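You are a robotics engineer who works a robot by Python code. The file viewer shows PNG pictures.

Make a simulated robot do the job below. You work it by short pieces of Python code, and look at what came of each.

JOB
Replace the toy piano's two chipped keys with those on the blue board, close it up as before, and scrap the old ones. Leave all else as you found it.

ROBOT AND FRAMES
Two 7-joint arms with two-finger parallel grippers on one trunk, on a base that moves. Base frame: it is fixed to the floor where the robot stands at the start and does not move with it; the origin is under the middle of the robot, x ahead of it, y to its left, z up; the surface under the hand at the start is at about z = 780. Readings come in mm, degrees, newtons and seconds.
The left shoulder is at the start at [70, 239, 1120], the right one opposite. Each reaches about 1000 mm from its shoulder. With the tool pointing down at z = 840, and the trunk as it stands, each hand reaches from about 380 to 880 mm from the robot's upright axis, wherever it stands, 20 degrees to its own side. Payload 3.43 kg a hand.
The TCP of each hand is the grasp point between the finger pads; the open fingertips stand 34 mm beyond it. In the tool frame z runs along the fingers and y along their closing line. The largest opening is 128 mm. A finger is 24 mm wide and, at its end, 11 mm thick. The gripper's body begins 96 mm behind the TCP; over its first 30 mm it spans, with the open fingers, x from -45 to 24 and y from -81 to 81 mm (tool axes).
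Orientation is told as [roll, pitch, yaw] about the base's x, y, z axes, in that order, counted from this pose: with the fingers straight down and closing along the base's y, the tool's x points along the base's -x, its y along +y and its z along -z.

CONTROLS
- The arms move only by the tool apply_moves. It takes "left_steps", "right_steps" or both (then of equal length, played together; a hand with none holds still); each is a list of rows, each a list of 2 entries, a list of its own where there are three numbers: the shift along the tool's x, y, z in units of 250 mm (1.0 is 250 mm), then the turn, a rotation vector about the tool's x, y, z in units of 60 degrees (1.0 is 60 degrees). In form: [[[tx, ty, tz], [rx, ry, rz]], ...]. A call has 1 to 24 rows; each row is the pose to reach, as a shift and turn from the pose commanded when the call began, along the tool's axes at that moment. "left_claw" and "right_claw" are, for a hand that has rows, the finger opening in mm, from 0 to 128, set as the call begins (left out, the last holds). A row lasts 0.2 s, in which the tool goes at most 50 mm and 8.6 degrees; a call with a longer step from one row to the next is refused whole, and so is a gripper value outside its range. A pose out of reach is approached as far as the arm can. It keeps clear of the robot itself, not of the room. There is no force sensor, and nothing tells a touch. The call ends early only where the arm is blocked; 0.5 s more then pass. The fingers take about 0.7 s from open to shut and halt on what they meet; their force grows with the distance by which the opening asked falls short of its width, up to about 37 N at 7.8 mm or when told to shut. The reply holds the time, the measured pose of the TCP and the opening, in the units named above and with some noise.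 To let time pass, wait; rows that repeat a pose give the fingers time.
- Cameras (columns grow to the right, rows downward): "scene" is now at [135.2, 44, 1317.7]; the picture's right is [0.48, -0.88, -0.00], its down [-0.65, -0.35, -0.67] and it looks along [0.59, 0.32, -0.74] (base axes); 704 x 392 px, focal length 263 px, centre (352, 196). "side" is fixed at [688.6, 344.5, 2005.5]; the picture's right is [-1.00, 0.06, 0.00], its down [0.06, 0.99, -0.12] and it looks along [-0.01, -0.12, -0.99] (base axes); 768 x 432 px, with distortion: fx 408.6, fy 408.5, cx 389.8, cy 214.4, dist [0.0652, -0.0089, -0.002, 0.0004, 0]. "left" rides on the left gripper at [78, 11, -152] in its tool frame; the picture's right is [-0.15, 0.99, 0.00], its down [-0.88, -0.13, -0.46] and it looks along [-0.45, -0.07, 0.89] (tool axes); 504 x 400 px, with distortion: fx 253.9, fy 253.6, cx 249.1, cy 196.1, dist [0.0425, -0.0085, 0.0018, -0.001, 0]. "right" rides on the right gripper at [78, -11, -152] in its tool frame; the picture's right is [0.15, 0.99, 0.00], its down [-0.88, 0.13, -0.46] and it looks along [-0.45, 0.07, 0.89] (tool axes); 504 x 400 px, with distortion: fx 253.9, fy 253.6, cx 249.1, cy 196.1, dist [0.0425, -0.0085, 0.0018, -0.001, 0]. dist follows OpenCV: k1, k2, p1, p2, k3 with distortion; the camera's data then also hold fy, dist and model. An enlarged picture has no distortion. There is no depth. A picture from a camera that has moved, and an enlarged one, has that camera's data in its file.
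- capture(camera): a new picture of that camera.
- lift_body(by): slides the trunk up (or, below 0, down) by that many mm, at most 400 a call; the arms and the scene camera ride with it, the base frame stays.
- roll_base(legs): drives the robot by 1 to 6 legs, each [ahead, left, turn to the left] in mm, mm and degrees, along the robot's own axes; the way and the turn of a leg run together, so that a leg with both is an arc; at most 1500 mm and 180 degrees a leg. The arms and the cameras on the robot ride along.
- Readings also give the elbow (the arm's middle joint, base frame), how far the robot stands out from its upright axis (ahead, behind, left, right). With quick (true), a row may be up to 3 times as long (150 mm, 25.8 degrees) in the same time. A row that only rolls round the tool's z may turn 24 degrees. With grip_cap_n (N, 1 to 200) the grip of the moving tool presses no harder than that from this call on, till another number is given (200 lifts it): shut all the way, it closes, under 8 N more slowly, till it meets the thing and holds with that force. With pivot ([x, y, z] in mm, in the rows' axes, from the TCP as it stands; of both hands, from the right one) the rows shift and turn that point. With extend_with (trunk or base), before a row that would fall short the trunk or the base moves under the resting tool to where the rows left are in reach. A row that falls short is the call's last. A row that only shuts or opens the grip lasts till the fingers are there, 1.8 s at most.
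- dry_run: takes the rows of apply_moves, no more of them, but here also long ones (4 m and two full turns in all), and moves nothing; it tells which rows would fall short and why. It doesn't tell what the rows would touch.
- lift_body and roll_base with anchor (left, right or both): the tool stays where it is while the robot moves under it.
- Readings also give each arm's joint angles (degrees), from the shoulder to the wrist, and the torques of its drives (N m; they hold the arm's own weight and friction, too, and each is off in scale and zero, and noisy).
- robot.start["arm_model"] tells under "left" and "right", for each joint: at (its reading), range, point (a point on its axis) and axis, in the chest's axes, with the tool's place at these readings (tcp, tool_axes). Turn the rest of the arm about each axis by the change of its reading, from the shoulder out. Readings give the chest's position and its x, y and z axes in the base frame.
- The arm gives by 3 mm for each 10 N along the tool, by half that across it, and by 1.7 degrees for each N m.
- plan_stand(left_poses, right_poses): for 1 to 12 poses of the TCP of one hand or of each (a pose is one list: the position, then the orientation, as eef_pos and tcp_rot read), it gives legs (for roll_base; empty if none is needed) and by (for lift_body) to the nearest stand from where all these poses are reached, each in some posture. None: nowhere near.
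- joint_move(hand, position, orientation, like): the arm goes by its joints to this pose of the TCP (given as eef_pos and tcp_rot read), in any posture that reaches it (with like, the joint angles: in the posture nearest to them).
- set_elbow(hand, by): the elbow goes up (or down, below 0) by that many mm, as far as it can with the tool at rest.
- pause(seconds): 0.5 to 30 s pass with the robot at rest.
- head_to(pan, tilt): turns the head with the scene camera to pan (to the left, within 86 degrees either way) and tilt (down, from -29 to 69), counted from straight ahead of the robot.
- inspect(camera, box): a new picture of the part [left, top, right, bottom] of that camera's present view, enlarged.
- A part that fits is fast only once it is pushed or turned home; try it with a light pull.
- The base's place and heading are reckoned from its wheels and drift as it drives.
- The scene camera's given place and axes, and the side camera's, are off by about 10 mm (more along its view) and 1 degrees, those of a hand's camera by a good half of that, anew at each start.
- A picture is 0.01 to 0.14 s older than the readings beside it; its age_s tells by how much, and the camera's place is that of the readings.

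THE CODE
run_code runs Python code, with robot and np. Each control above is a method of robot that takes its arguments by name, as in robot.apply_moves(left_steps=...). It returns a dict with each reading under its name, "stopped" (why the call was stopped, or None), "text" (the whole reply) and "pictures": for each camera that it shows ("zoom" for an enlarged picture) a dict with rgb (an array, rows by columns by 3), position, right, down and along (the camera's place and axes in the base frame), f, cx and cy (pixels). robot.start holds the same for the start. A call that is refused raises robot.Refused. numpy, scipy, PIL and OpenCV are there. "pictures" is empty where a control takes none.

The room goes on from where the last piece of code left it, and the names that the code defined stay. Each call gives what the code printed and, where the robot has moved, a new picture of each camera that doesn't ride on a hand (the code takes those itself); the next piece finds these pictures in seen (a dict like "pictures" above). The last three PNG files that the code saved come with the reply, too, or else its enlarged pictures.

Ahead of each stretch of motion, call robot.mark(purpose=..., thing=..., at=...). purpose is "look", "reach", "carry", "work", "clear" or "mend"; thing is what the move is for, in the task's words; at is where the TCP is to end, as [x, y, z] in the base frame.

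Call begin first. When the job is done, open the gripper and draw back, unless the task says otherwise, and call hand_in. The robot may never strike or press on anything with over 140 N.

Request:
begin()

```text
The code runs in /workdir/runs/start0.
t: 0.0
left_eef_pos: [507.4, 544.6, 1161.6]
left_tcp_rot: [-0.1, 0.0, 0.0]
left_finger_gap: 127.9
left_joint angles: [107.5, -4.4, 68.0, 88.3, 72.0, 112.8, 89.0]
left_joint torques: [23.93, -1.32, -7.08, 0.37, -0.4, -0.06, 0.11]
left_elbow: [474.7, 235.5, 1260.3]
right_eef_pos: [722.6, 0.4, 1058.1]
right_tcp_rot: [-0.1, 0.1, 0.0]
right_finger_gap: 127.9
right_joint angles: [103.9, 4.3, -86.7, 54.4, -81.2, 101.4, -128.6]
right_joint torques: [31.51, 1.7, 7.48, -0.78, 0.07, 0.01, 0.11]
right_elbow: [489.7, -239.8, 1223.0]
trunk travel left (down, up): [-600.0, 340.0]
robot x, y, heading: [-1.2, 0.0, 0.0]
stands out: [778.0, 299.0, 626.0, 314.0]
chest position: [4.5, 0.6, 1120.0]
chest axes: [[1.0, 0.0, -0.0049], [0.0, 1.0, -0.001], [0.0049, 0.001, 1.0]]
head pan, tilt: [28.5, 47.4]
at 0 s; pictures: scene, side
```

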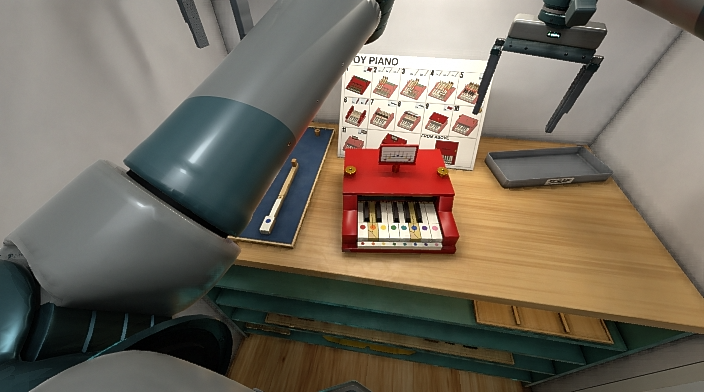

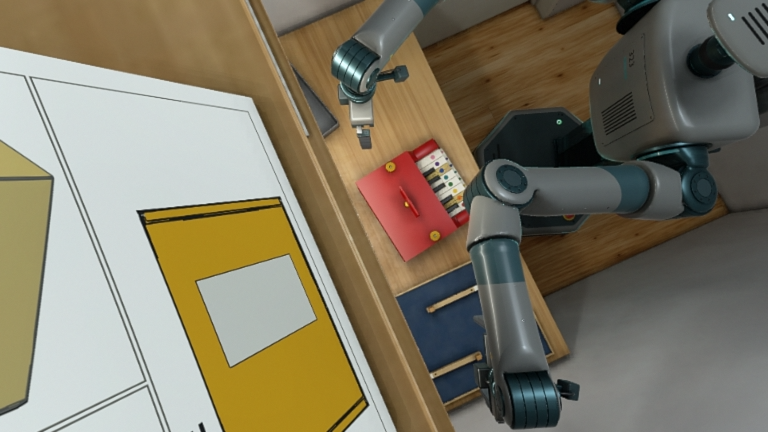

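```python
from PIL import Image
import json
print(robot.start.keys())
print(robot.start['text'])
def save(p,name):
    Image.fromarray(np.asarray(p['rgb']).astype(np.uint8)).save(name)
r=robot.inspect(camera='scene',box=[335,50,495,175]); save(r['pictures']['zoom'],'a.png'); z1=r['pictures']['zoom']
print({k:v for k,v in z1.items() if k!='rgb'}, z1['rgb'].shape)
r=robot.inspect(camera='scene',box=[330,135,470,260]); save(r['pictures']['zoom'],'b.png'); z2=r['pictures']['zoom']
r=robot.inspect(camera='side',box=[345,125,485,275]); save(r['pictures']['zoom'],'c.png'); z3=r['pictures']['zoom']
```

```text
dict_keys(['stopped', 'text', 't', 'left_eef_pos', 'left_tcp_rot', 'left_finger_gap', 'left_joint angles', 'left_joint torques', 'left_elbow', 'right_eef_pos', 'right_tcp_rot', 'right_finger_gap', 'right_joint angles', 'right_joint torques', 'right_elbow', 'trunk travel left (down, up)', 'robot x, y, heading', 'stands out', 'chest position', 'chest axes', 'head pan, tilt', 'pictures', 'arm_model'])
t: 0.0
left_eef_pos: [507.4, 544.6, 1161.6]
left_tcp_rot: [-0.1, 0.0, 0.0]
left_finger_gap: 127.9
left_joint angles: [107.5, -4.4, 68.0, 88.3, 72.0, 112.8, 89.0]
left_joint torques: [23.93, -1.32, -7.08, 0.37, -0.4, -0.06, 0.11]
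left_elbow: [474.7, 235.5, 1260.3]
right_eef_pos: [722.6, 0.4, 1058.1]
right_tcp_rot: [-0.1, 0.1, 0.0]
right_finger_gap: 127.9
right_joint angles: [103.9, 4.3, -86.7, 54.4, -81.2, 101.4, -128.6]
right_joint torques: [31.51, 1.7, 7.48, -0.78, 0.07, 0.01, 0.11]
right_elbow: [489.7, -239.8, 1223.0]
trunk travel left (down, up): [-600.0, 340.0]
robot x, y, heading: [-1.2, 0.0, 0.0]
stands out: [778.0, 299.0, 626.0, 314.0]
chest position: [4.5, 0.6, 1120.0]
chest axes: [[1.0, 0.0, -0.0049], [0.0, 1.0, -0.001], [0.0049, 0.001, 1.0]]
head pan, tilt: [28.5, 47.4]
{'position': array([ 135.2,   44. , 1317.7]), 'right': array([ 0.4766, -0.8791, -0.0015]), 'down': array([-0.6508, -0.3517, -0.6728]), 'along': array([ 0.591 ,  0.3216, -0.7398]), 'f': 825.1, 'cx': 154.4, 'cy': 457.9, 'age_s': 0.022} (392, 704, 3)
at 0 s; pictures: a.png, b.png, c.png
```

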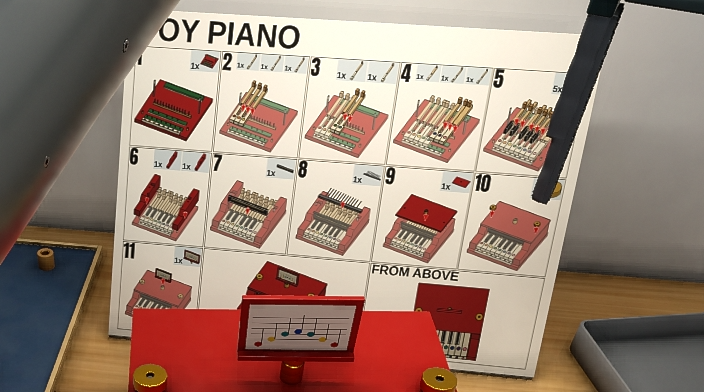

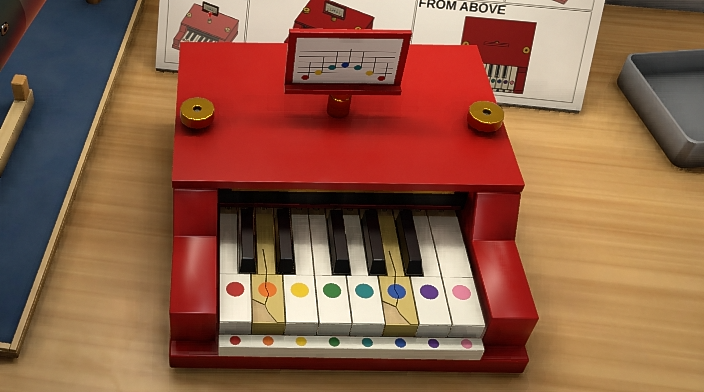

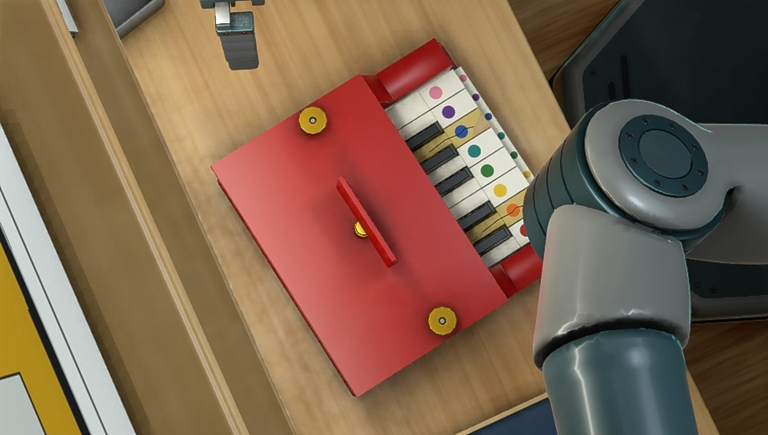

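```python
def zoom(cam,box,name,scale=1):
    r=robot.inspect(camera=cam,box=box); p=r['pictures']['zoom']
    im=Image.fromarray(np.asarray(p['rgb']).astype(np.uint8))
    if scale!=1: im=im.resize((int(im.width*scale),int(im.height*scale)),Image.LANCZOS)
    im.save(name); return p
zoom('scene',[340,62,420,106],'a.png',2)
zoom('scene',[405,62,485,106],'b.png',2)
zoom('scene',[340,96,420,140],'c.png',2)
```

```text
at 0 s; pictures: a.png, b.png, c.png
```

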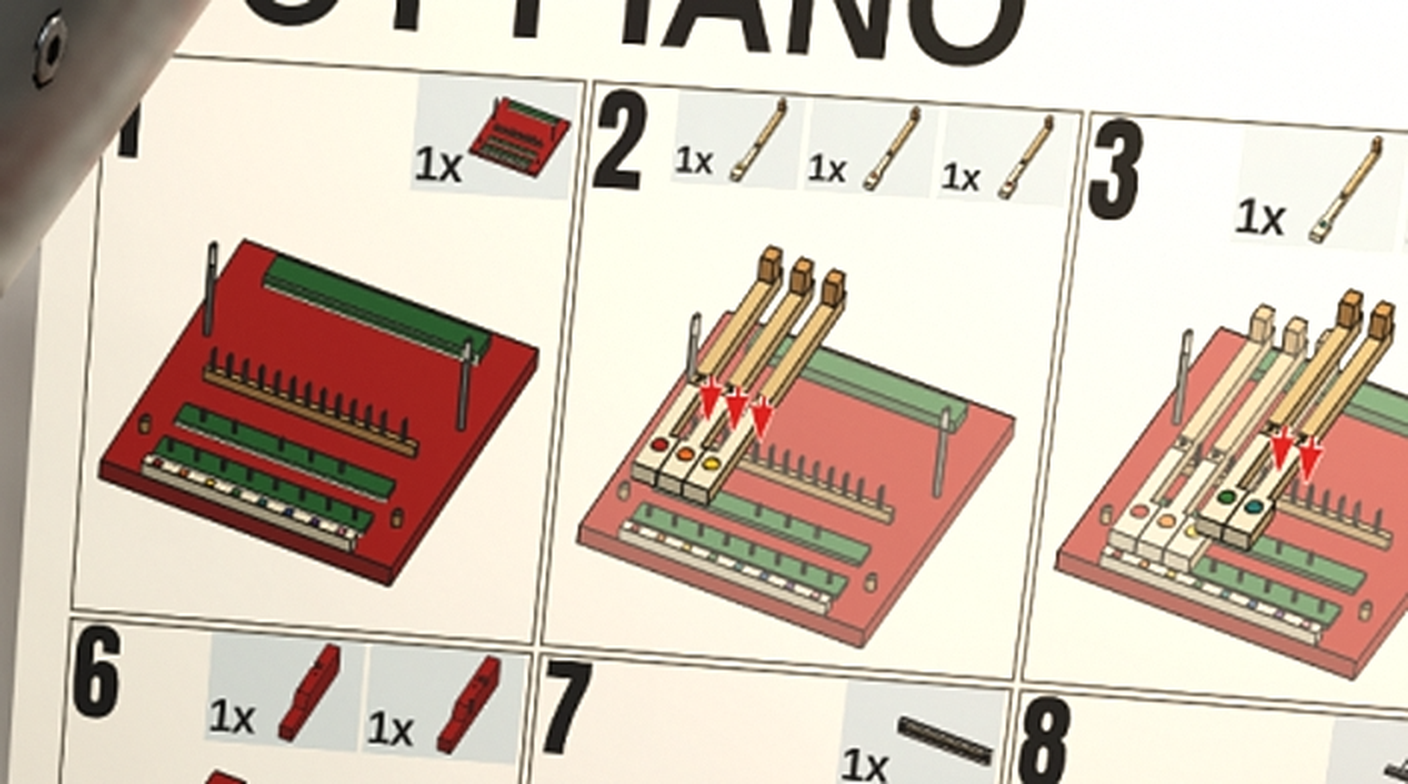

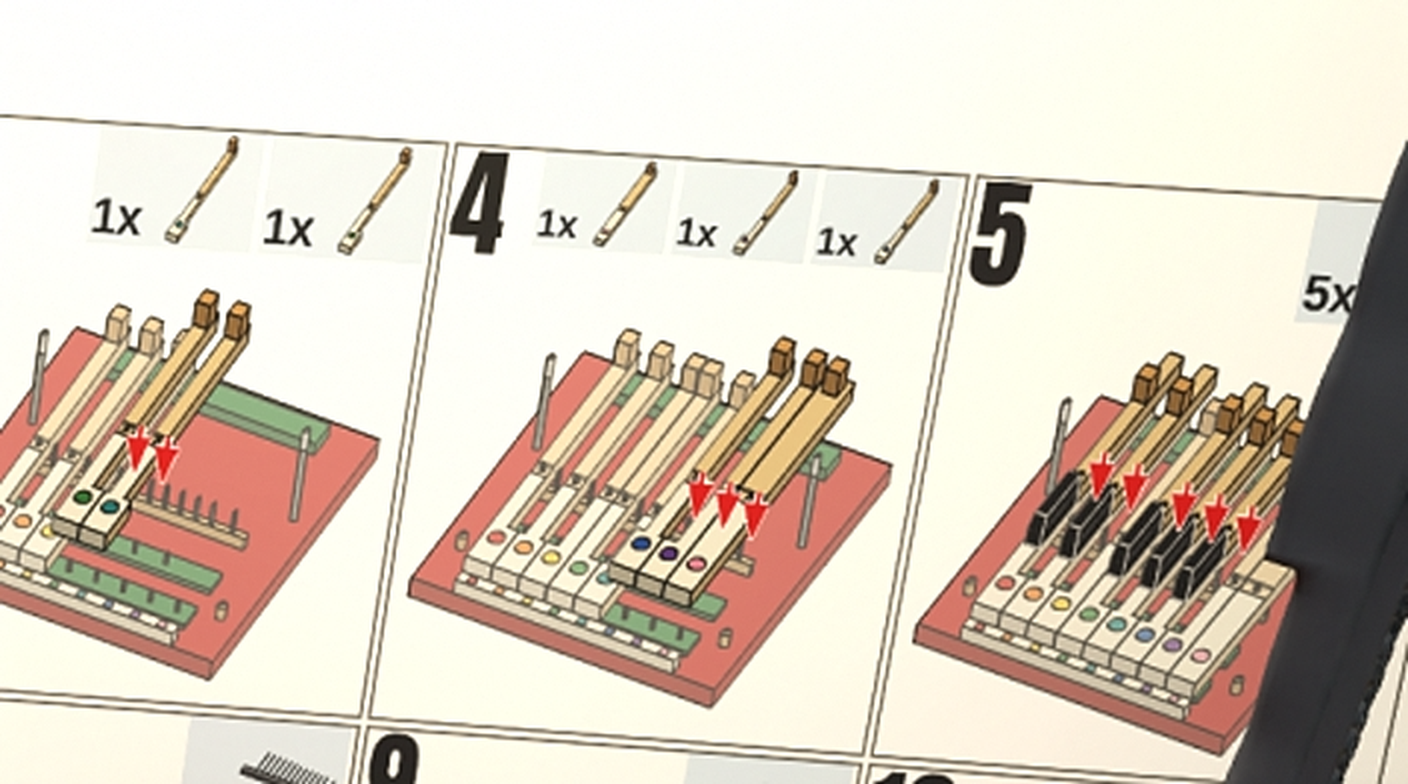

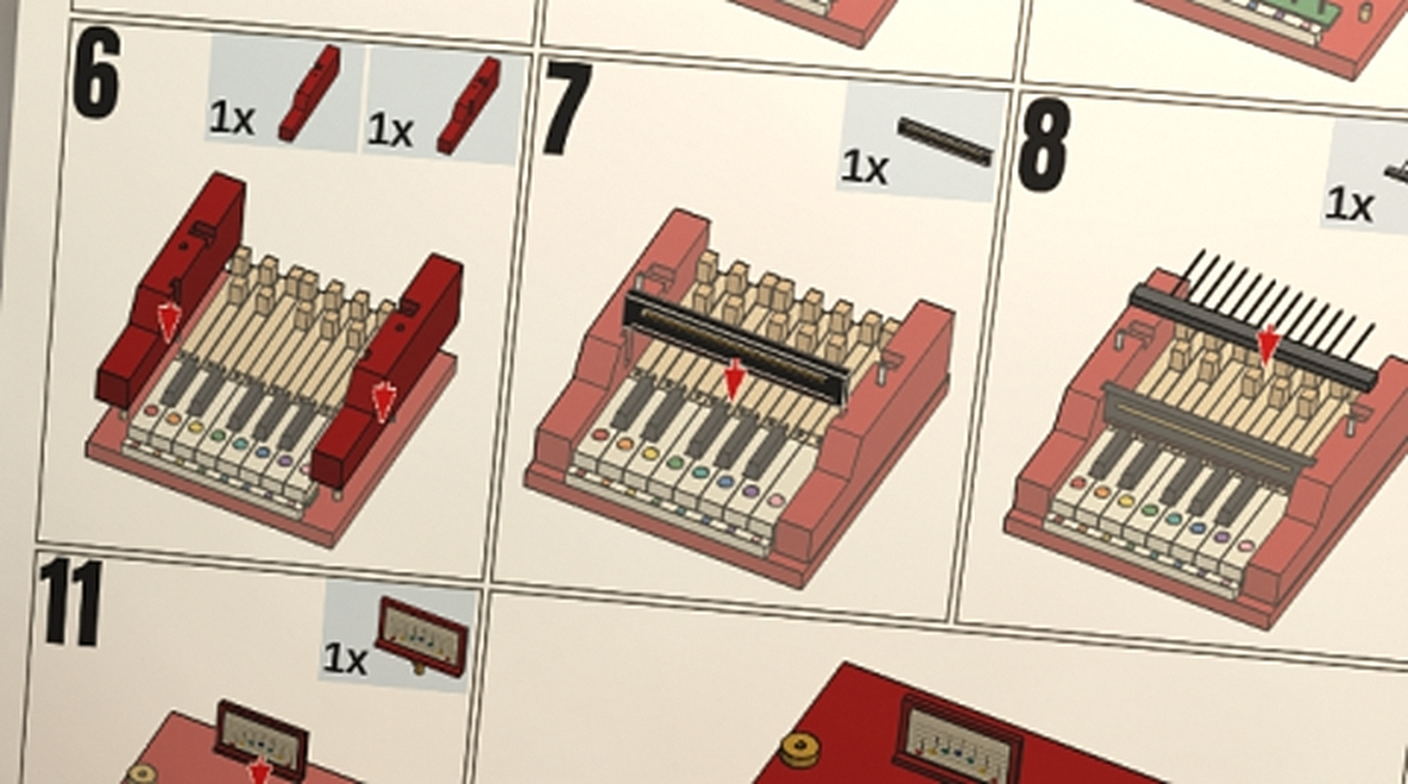

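```python
zoom('scene',[405,96,485,140],'a.png',2)
zoom('scene',[225,115,345,255],'b.png',2)
zoom('side',[385,255,565,415],'c.png',2)
```

```text
at 0 s; pictures: a.png, b.png, c.png
```

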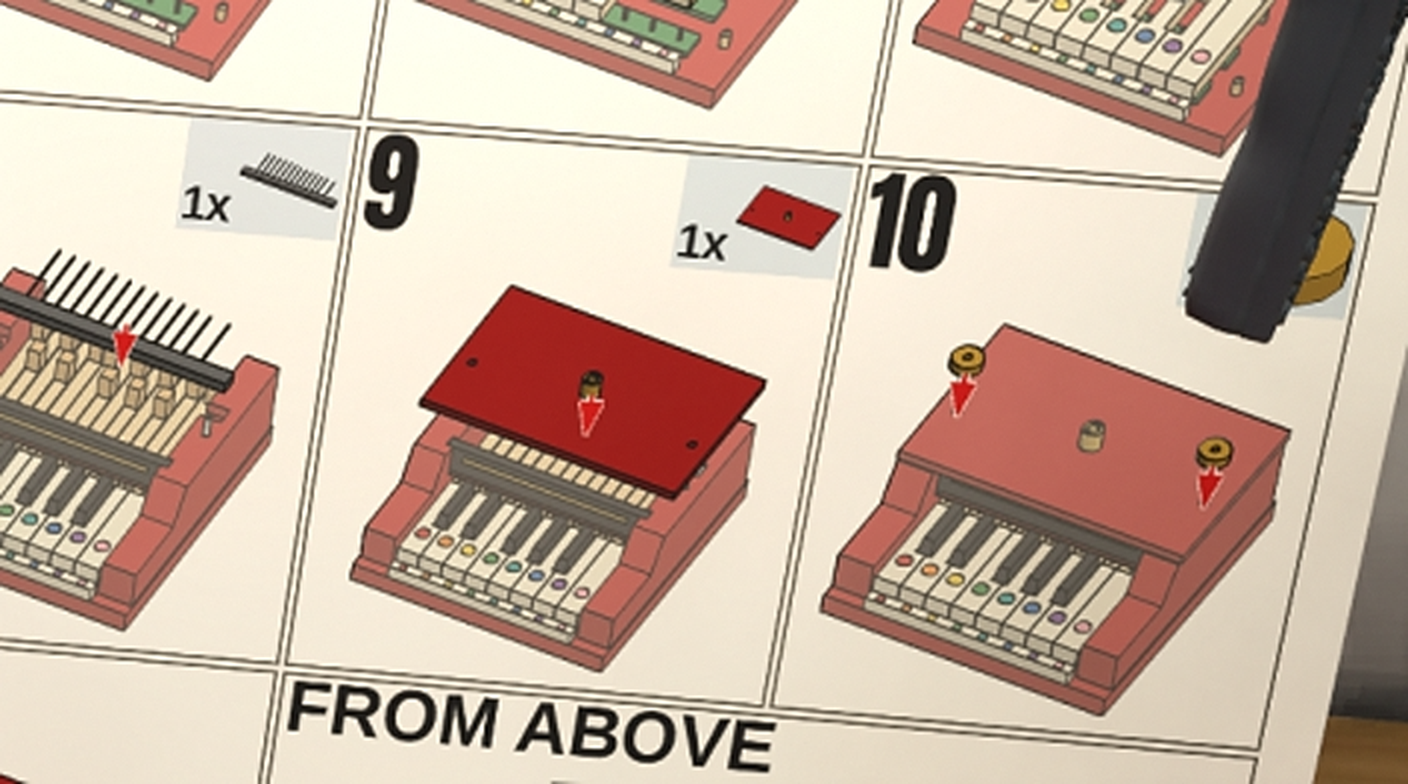

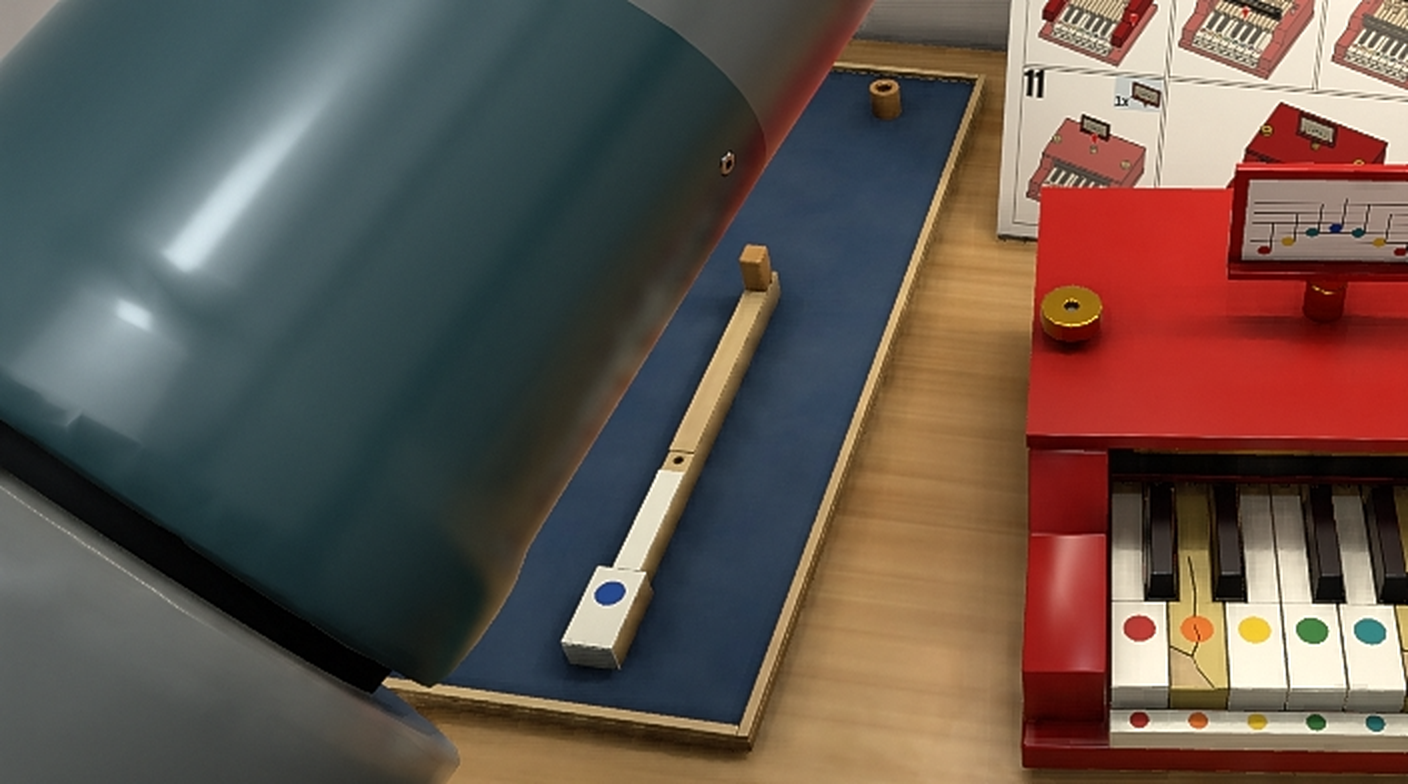

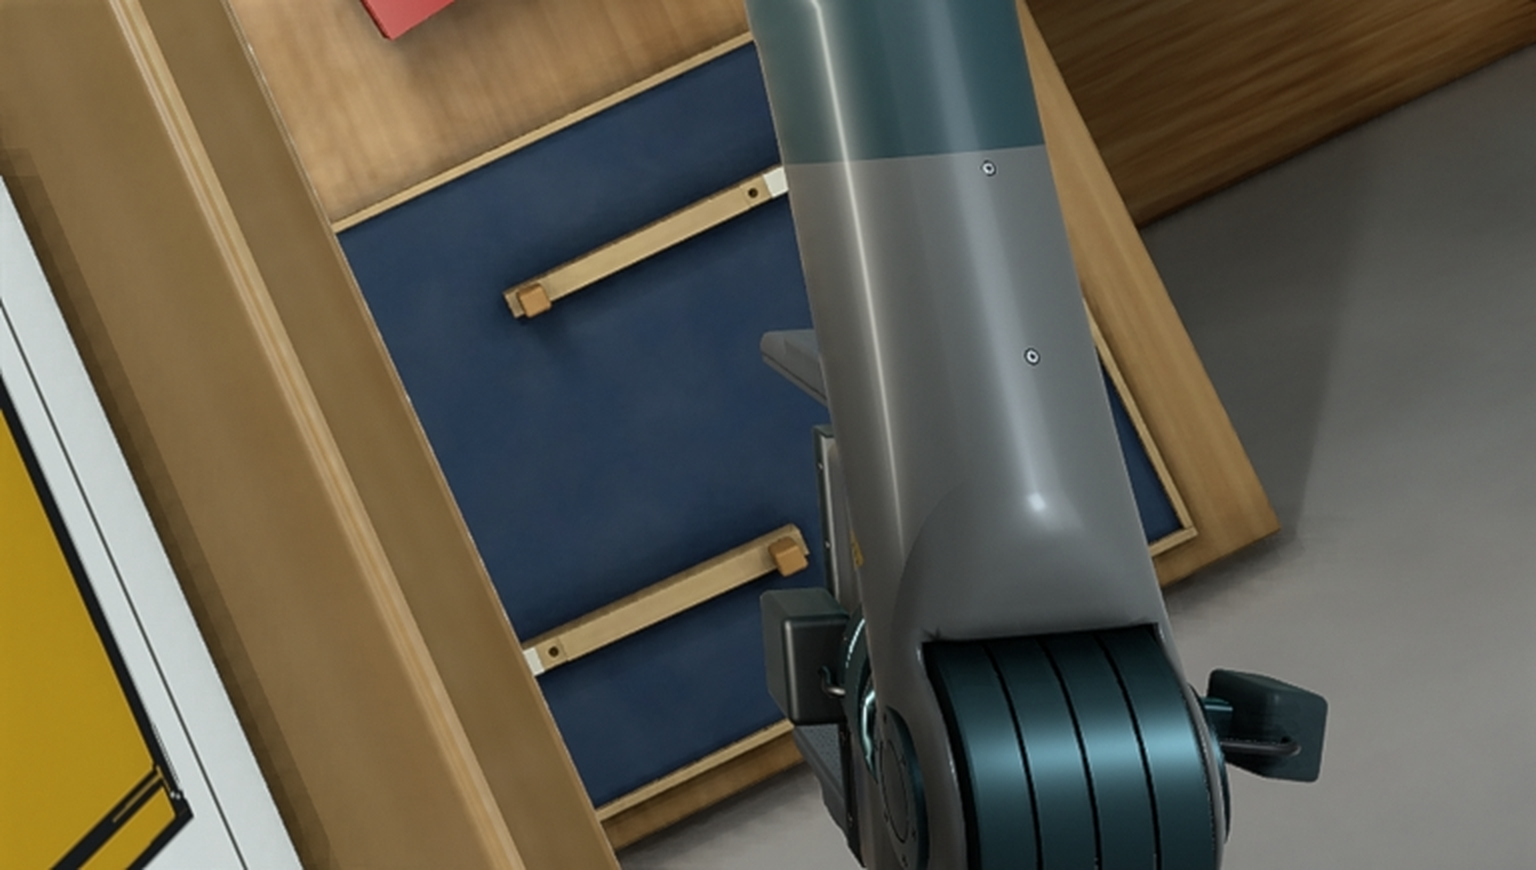

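```python
def cap(cam,name=None,scale=1):
    r=robot.capture(camera=cam); p=r['pictures'][cam]
    if name:
        im=Image.fromarray(np.asarray(p['rgb']).astype(np.uint8))
        if scale!=1: im=im.resize((int(im.width*scale),int(im.height*scale)),Image.LANCZOS)
        im.save(name)
    return p
pl=cap('left','a.png',2); pr=cap('right','b.png',2)
for p in (pl,pr,robot.start['pictures']['side'],robot.start['pictures']['scene']): print({k:v for k,v in p.items() if k!='rgb'})
print(robot.start['arm_model'])
```

```text
{'position': array([ 430.9,  557.2, 1313.8]), 'right': array([ 0.1489,  0.9888, -0.0022]), 'down': array([ 0.8806, -0.1316,  0.4552]), 'along': array([ 0.4499, -0.0697, -0.8903]), 'f': 253.9, 'cx': 249.1, 'cy': 196.1, 'fy': 253.6, 'dist': array([ 0.0425, -0.0085,  0.0018, -0.001 ,  0.    ]), 'model': 'radial', 'age_s': 0.04}
{'position': array([ 645.6,  -10.8, 1212.1]), 'right': array([-1.451e-01,  9.894e-01, -3.000e-04]), 'down': array([0.8816, 0.1295, 0.4539]), 'along': array([ 0.4491,  0.0656, -0.8911]), 'f': 253.9, 'cx': 249.1, 'cy': 196.1, 'fy': 253.6, 'dist': array([ 0.0425, -0.0085,  0.0018, -0.001 ,  0.    ]), 'model': 'radial', 'age_s': 0.037}
{'position': array([ 688.6,  344.5, 2005.5]), 'right': array([-0.998 ,  0.0638,  0.    ]), 'down': array([ 0.0633,  0.9909, -0.119 ]), 'along': array([-0.0076, -0.1188, -0.9929]), 'f': 408.6, 'cx': 389.8, 'cy': 214.4, 'fy': 408.5, 'dist': array([ 0.0652, -0.0089, -0.002 ,  0.0004,  0.    ]), 'model': 'radial', 'age_s': 0.029}
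{'position': array([ 135.2,   44. , 1317.7]), 'right': array([ 0.4766, -0.8791, -0.0015]), 'down': array([-0.6508, -0.3517, -0.6728]), 'along': array([ 0.591 ,  0.3216, -0.7398]), 'f': 263.1, 'cx': 352.0, 'cy': 196.0, 'age_s': 0.022}
{'left': {'at': [107.46, -4.43, 67.96, 88.34, 72.03, 112.83, 89.0], 'range': [[-66.0, 170.0], [-23.0, 147.0], [-147.0, 147.0], [2.0, 144.0], [-164.0, 164.0], [-115.0, 115.0], [-172.0, 172.0]], 'point': [[64.5, 162.2, 0.8], [64.5, 238.4, 0.9], [186.6, 228.4, 39.9], [469.8, 235.3, 143.4], [498.8, 331.1, 194.8], [494.5, 542.0, 283.8], [495.0, 542.0, 228.8]], 'axis': [[0.0, -1.0, -0.001], [-0.3047, -0.0009, 0.9525], [-0.9496, 0.0775, -0.3037], [-0.31, -0.3751, 0.8736], [0.0188, -0.9211, -0.3888], [-0.9998, -0.0167, -0.0088], [-0.0087, -0.001, 1.0]], 'slides': [False, False, False, False, False, False, False], 'tcp': [496.6, 542.2, 47.8], 'tool_axes': [[-1.0, 0.0008, -0.0087], [0.0008, 1.0, 0.001], [0.0087, 0.001, -1.0]]}, 'right': {'at': [103.93, 4.26, -86.72, 54.42, -81.21, 101.38, -128.55], 'range': [[-66.0, 170.0], [-23.0, 147.0], [-147.0, 147.0], [2.0, 144.0], [-164.0, 164.0], [-115.0, 115.0], [-172.0, 172.0]], 'point': [[64.5, -164.4, 0.5], [64.5, -240.5, 0.5], [188.8, -250.1, 31.9], [480.5, -240.0, 107.7], [570.8, -178.3, 134.6], [710.3, -2.9, 181.1], [710.7, -2.9, 126.1]], 'axis': [[0.0, -1.0, -0.001], [0.2454, 0.0009, -0.9694], [0.9667, -0.0746, 0.2447], [-0.2491, -0.0579, 0.9667], [0.6095, 0.7663, 0.203], [-0.7818, 0.6235, -0.006], [0.0083, 0.0008, -1.0]], 'slides': [False, False, False, False, False, False, False], 'tcp': [712.3, -2.7, -54.9], 'tool_axes': [[-1.0, 0.0003, -0.0083], [0.0003, 1.0, 0.0008], [0.0083, 0.0008, -1.0]]}}
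at 0 s; pictures: a.png, b.png
```

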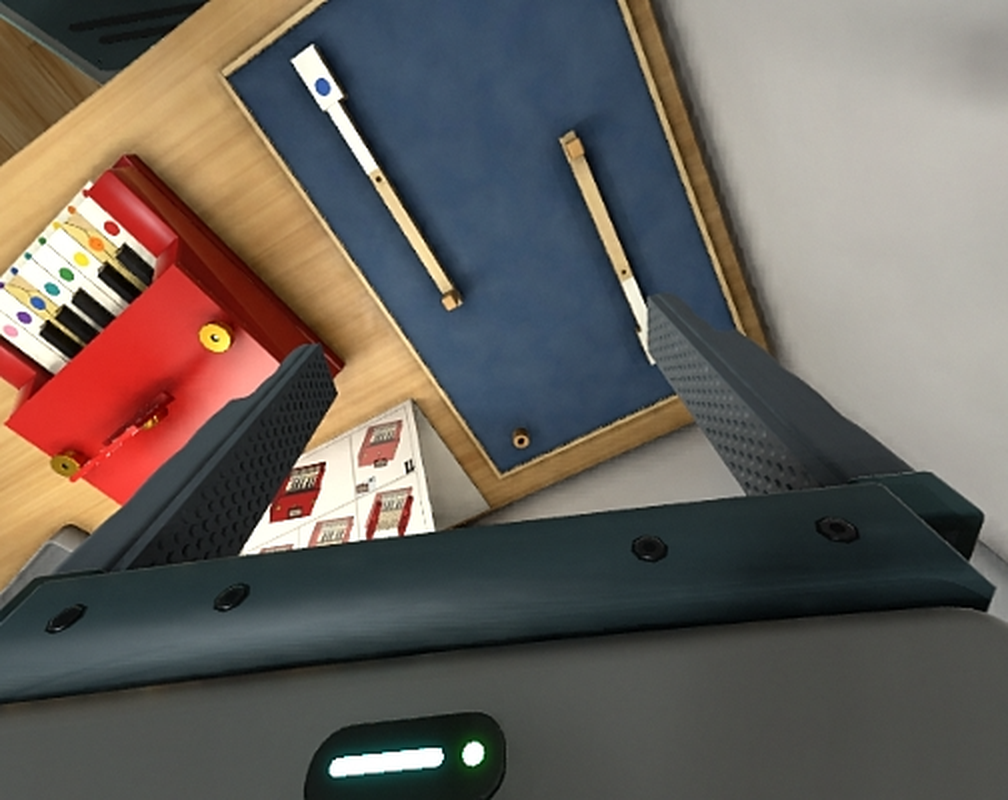

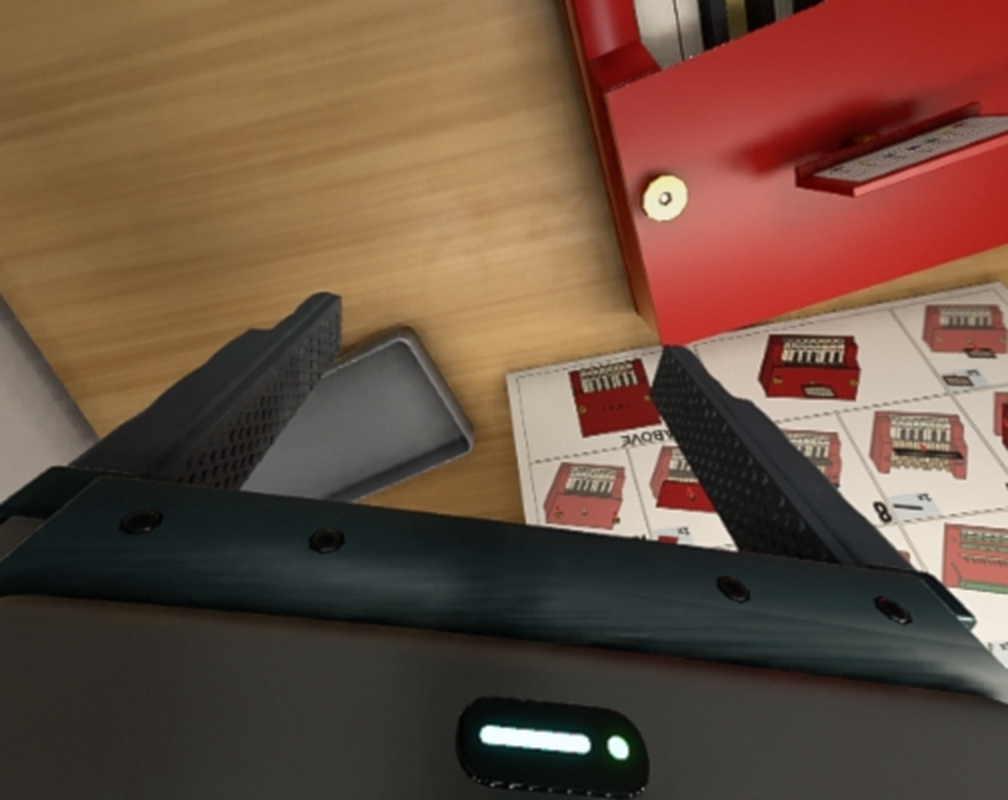

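```python
import time, cv2, pickle
from scipy.spatial.transform import Rotation as Rot
from scipy.optimize import least_squares
from PIL import ImageDraw
R0=np.array([[-1,0,0],[0,1,0],[0,0,-1.]])
def Rtool(rpy): return Rot.from_euler('xyz',rpy,degrees=True).as_matrix()@R0
def rpy_of(R): return Rot.from_matrix(R@R0.T).as_euler('xyz',degrees=True)
PICS={}
def hires(cam,box,key,k=6,show=None,showscale=1):
    """mosaic of enlarged pictures: one pinhole picture of box at k times"""
    W,H={'scene':(704,392),'side':(768,432),'left':(504,400),'right':(504,400)}[cam]
    tw,th=W/k,H/k
    l,t,r_,b=box
    nx=max(1,int(np.ceil((r_-l)/(tw*0.88)))); ny=max(1,int(np.ceil((b-t)/(th*0.88))))
    tiles=[];rd=[]
    for j in range(ny):
        for i in range(nx):
            cx=l+(i+.5)*(r_-l)/nx; cy=t+(j+.5)*(b-t)/ny
            x0=min(max(cx-tw/2,0),W-tw); y0=min(max(cy-th/2,0),H-th)
            rr=robot.inspect(camera=cam,box=[x0,y0,x0+tw,y0+th]); tiles.append(rr['pictures']['zoom']); rd.append(rr)
    return tiles,rd
t0=time.time()
r=robot.inspect(camera='right',box=[290,60,374,127]); print(time.time()-t0, r.keys()); print({k:v for k,v in r['pictures']['zoom'].items() if k!='rgb'}); print(r['text'])
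r=robot.inspect(camera='right',box=[290,10,374,77]); print({k:v for k,v in r['pictures']['zoom'].items() if k!='rgb'})
r=robot.inspect(camera='side',box=[345,125,473,197]); print({k:v for k,v in r['pictures']['zoom'].items() if k!='rgb'})
```

```text
0.631340742111206 dict_keys(['stopped', 'text', '5.95 times; it has an f, cx and cy of its own', 'pictures'])
{'position': array([ 645.6,  -10.8, 1212.1]), 'right': array([-1.451e-01,  9.894e-01, -3.000e-04]), 'down': array([0.8816, 0.1295, 0.4539]), 'along': array([ 0.4491,  0.0656, -0.8911]), 'f': 1510.6, 'cx': -236.8, 'cy': 803.5, 'age_s': 0.037}
5.95 times; it has an f, cx and cy of its own
{'position': array([ 645.6,  -10.8, 1212.1]), 'right': array([-1.451e-01,  9.894e-01, -3.000e-04]), 'down': array([0.8816, 0.1295, 0.4539]), 'along': array([ 0.4491,  0.0656, -0.8911]), 'f': 1531.0, 'cx': -241.2, 'cy': 1105.3, 'age_s': 0.037}
{'position': array([ 688.6,  344.5, 2005.5]), 'right': array([-0.998 ,  0.0638,  0.    ]), 'down': array([ 0.0633,  0.9909, -0.119 ]), 'along': array([-0.0076, -0.1188, -0.9929]), 'f': 2457.0, 'cx': 268.9, 'cy': 537.1, 'age_s': 0.029}
at 0 s; pictures: 013_zoom.png, 014_zoom.png, 015_zoom.png
```

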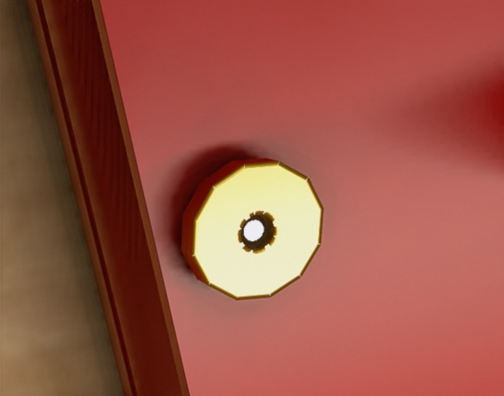

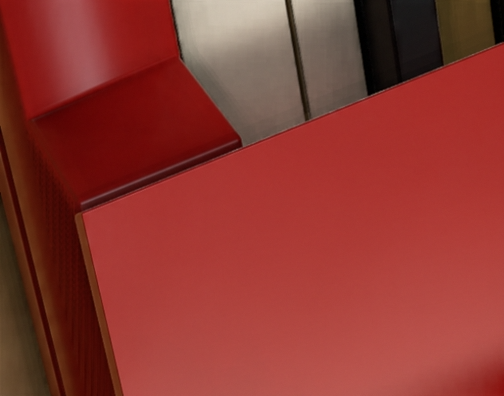

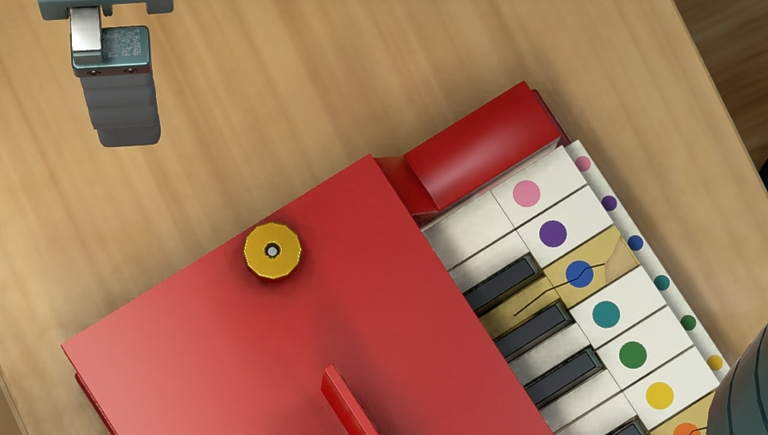

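```python
SZ={'scene':(704,392),'side':(768,432),'left':(504,400),'right':(504,400)}
F0={'scene':(263.1,352,196),'side':(408.6,389.8,214.4),'left':(253.9,249.1,196.1),'right':(253.9,249.1,196.1)}
def mosaic(cam,box,key,k=6,out=None):
    W,H=SZ[cam]; f0,cx0,cy0=F0[cam]
    tw,th=W/k,H/k
    l,t,r_,b=box
    nx=max(1,int(np.ceil((r_-l)/(tw*0.9)))); ny=max(1,int(np.ceil((b-t)/(th*0.9))))
    f=f0*k; cx=(cx0-l)*k; cy=(cy0-t)*k
    w,h=int((r_-l)*k),int((b-t)*k)
    acc=np.zeros((h,w,3),np.float32); wt=np.zeros((h,w),np.float32)
    for j in range(ny):
        for i in range(nx):
            x=l+(i+.5)*(r_-l)/nx; y=t+(j+.5)*(b-t)/ny
            x0=min(max(x-tw/2,0),W-tw); y0=min(max(y-th/2,0),H-th)
            p=robot.inspect(camera=cam,box=[x0,y0,x0+tw,y0+th])['pictures']['zoom']
            s=f/p['f']; M=np.array([[s,0,cx-s*p['cx']],[0,s,cy-s*p['cy']]])
            im=np.asarray(p['rgb']).astype(np.float32); hh,ww=im.shape[:2]
            wx=np.minimum(np.arange(ww),np.arange(ww)[::-1])+0.01; wy=np.minimum(np.arange(hh),np.arange(hh)[::-1])+0.01
            ww_=np.minimum(np.minimum(wx[None,:],wy[:,None]),30).astype(np.float32)
            a=cv2.warpAffine(im,M,(w,h),flags=cv2.INTER_CUBIC,borderMode=cv2.BORDER_REPLICATE); m=cv2.warpAffine(ww_,M,(w,h))
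            acc+=a*m[...,None]; wt+=m
    rgb=np.clip(acc/np.maximum(wt,1e-6)[...,None],0,255).astype(np.uint8)
    P=dict(rgb=rgb,position=np.array(p['position']),right=np.array(p['right']),down=np.array(p['down']),along=np.array(p['along']),f=f,cx=cx,cy=cy,cam=cam,key=key)
    PICS[key]=P
    if out: show(key,out)
    return P
def show(key,out,crop=None,s=1,pts=None,lines=None,gamma=1):
    P=PICS[key]; a=P['rgb']
    if gamma!=1: a=(255*(a/255.)**gamma).astype(np.uint8)
    im=Image.fromarray(a); x0=y0=0
    if crop: im=im.crop(crop); x0,y0=crop[:2]
    if s!=1: im=im.resize((int(im.width*s),int(im.height*s)),Image.BICUBIC)
    d=ImageDraw.Draw(im)
    T=lambda u,v:((u-x0+.5)*s-.5,(v-y0+.5)*s-.5)
    if pts is not None:
        for u,v in pts:
            x,y=T(u,v); d.line([x-6,y,x+6,y],fill=(0,255,0)); d.line([x,y-6,x,y+6],fill=(0,255,0))
    if lines is not None:
        for L in lines: d.line([T(*q) for q in L],fill=(0,255,255))
    im.save(out)
t0=time.time()
mosaic('scene',[330,135,470,262],'sc0',out='a.png')
mosaic('side',[350,130,480,270],'sd0',out='b.png')
mosaic('left',[0,10,270,260],'l0',k=4,out='c.png')
mosaic('right',[270,0,504,190],'r0',k=5)
print(time.time()-t0)
```

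```text
18.86436629295349
at 0 s; pictures: a.png, b.png, c.png
```

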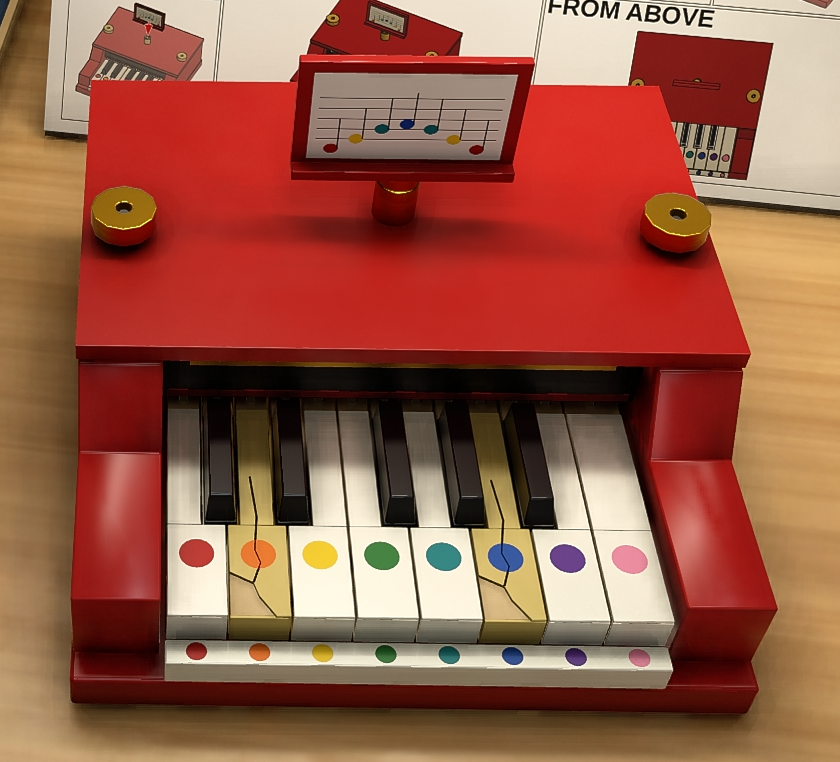

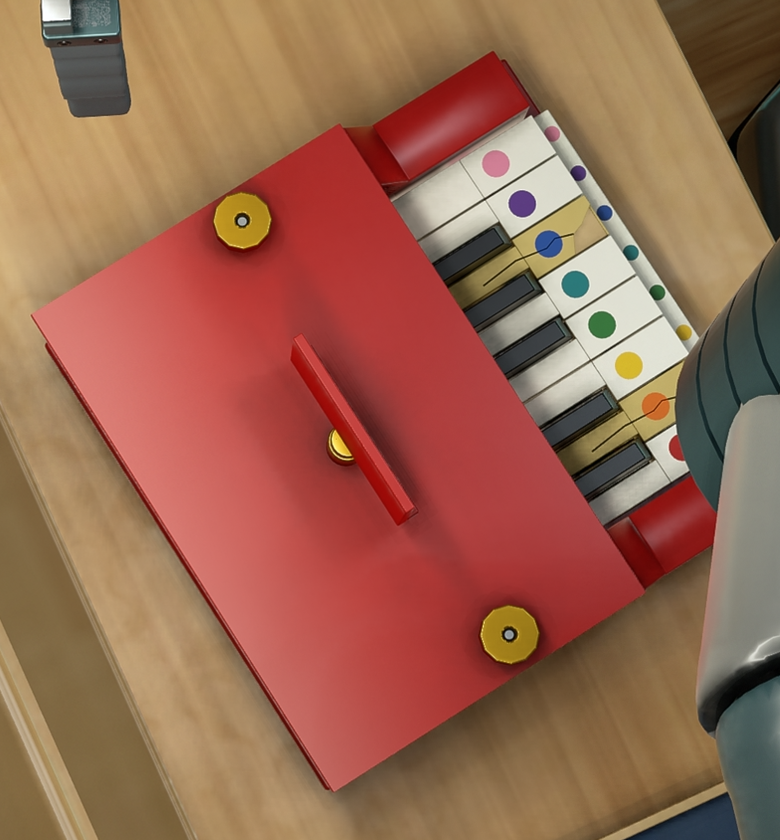

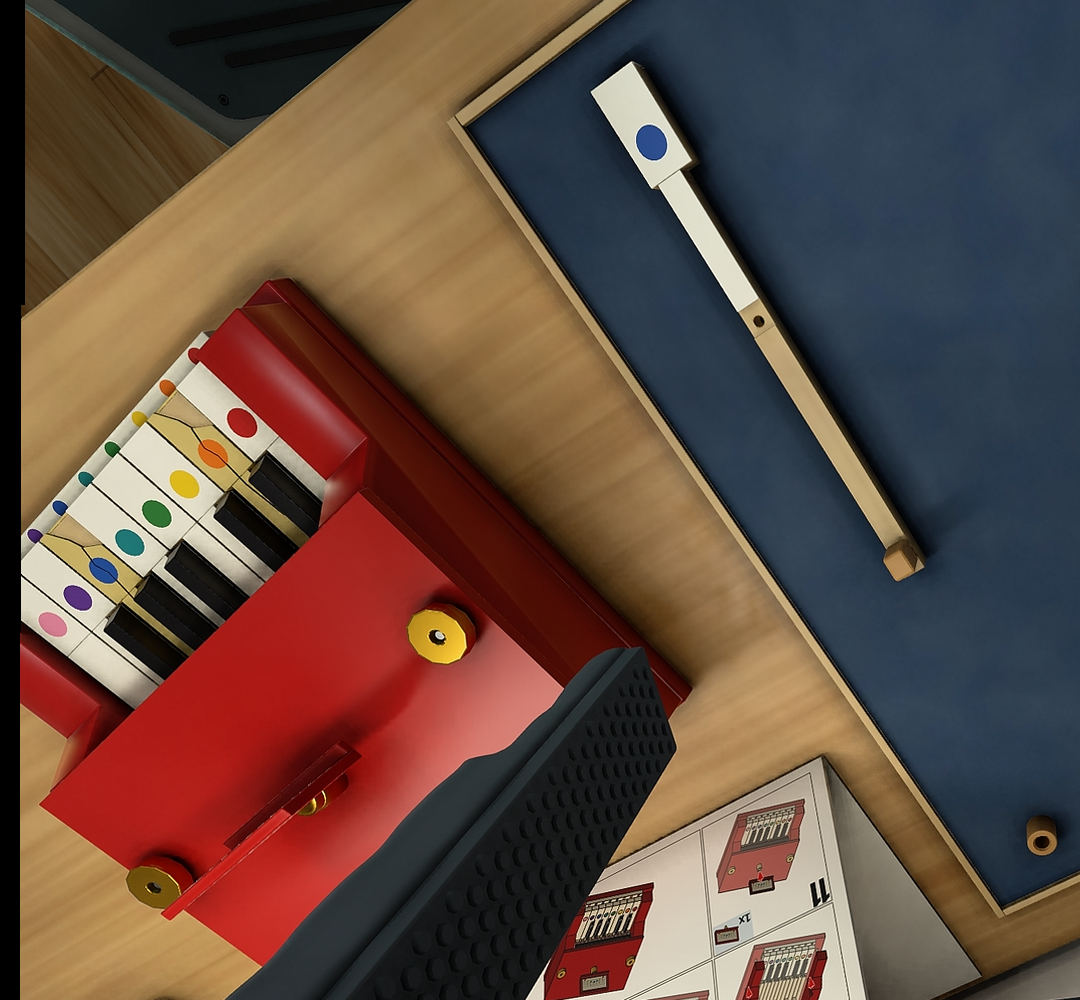

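```python
show('r0','a.png')
mosaic('scene',[460,10,640,200],'sc1',k=5,out='b.png')
mosaic('side',[385,255,580,420],'sd1',k=5,out='c.png')
```

```text
at 0 s; pictures: a.png, b.png, c.png
```

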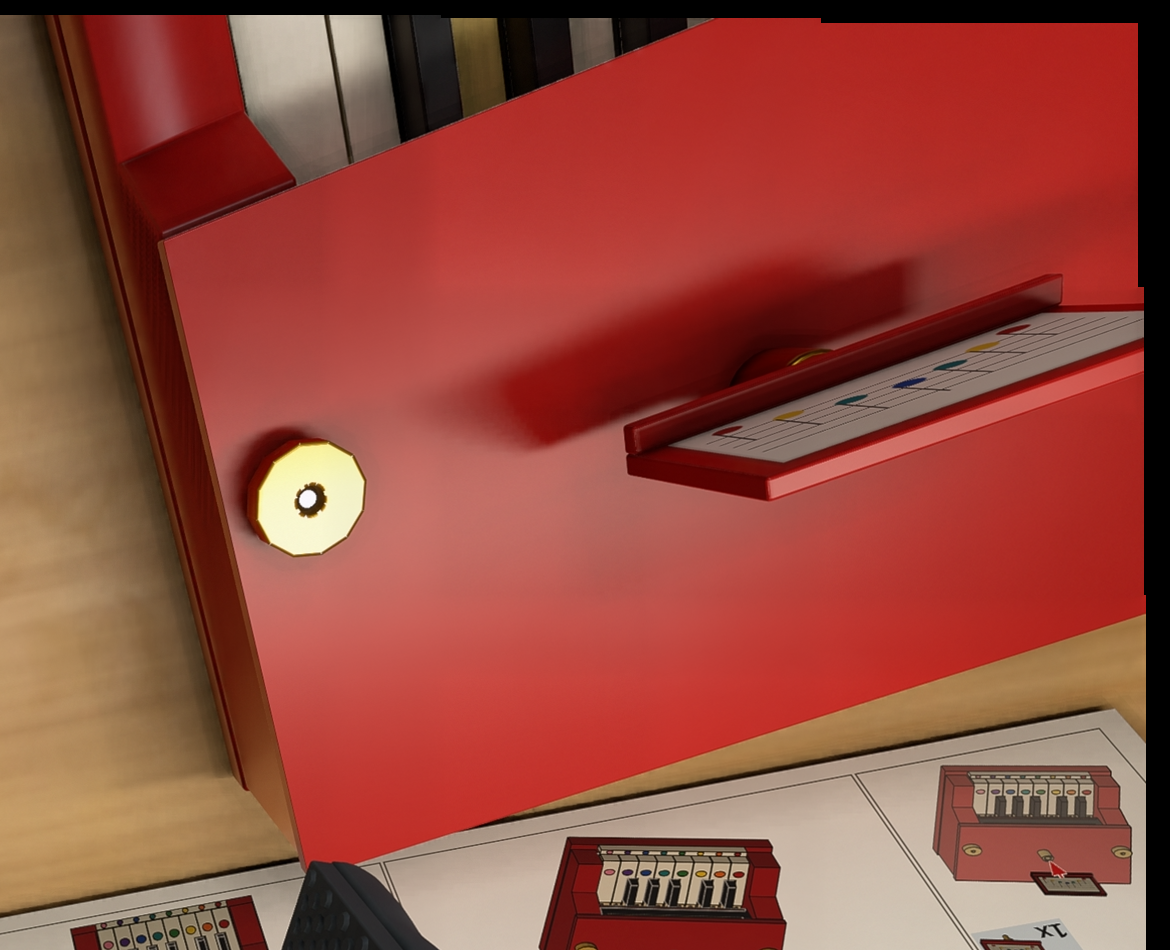

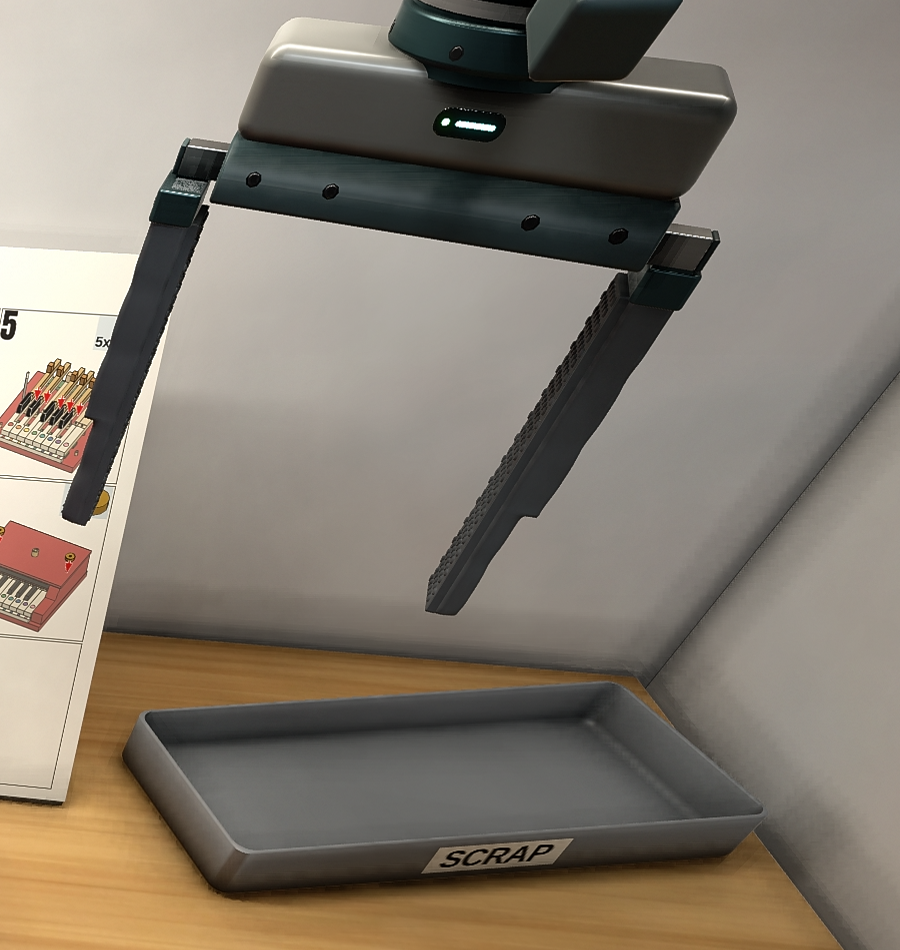

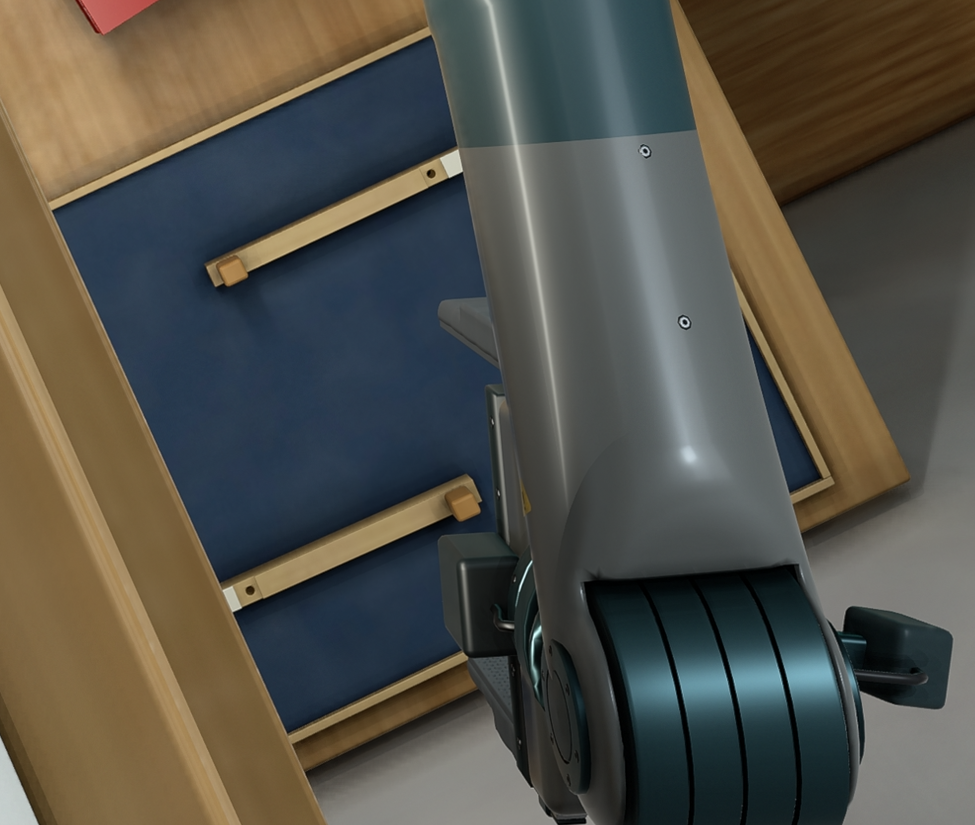

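```python
mosaic('left',[220,0,440,260],'l1',k=4,out='a.png')
mosaic('scene',[225,115,345,255],'sc2',k=6,out='b.png')
mosaic('right',[100,120,380,290],'r1',k=4,out='c.png')
```

```text
at 0 s; pictures: a.png, b.png, c.png
```

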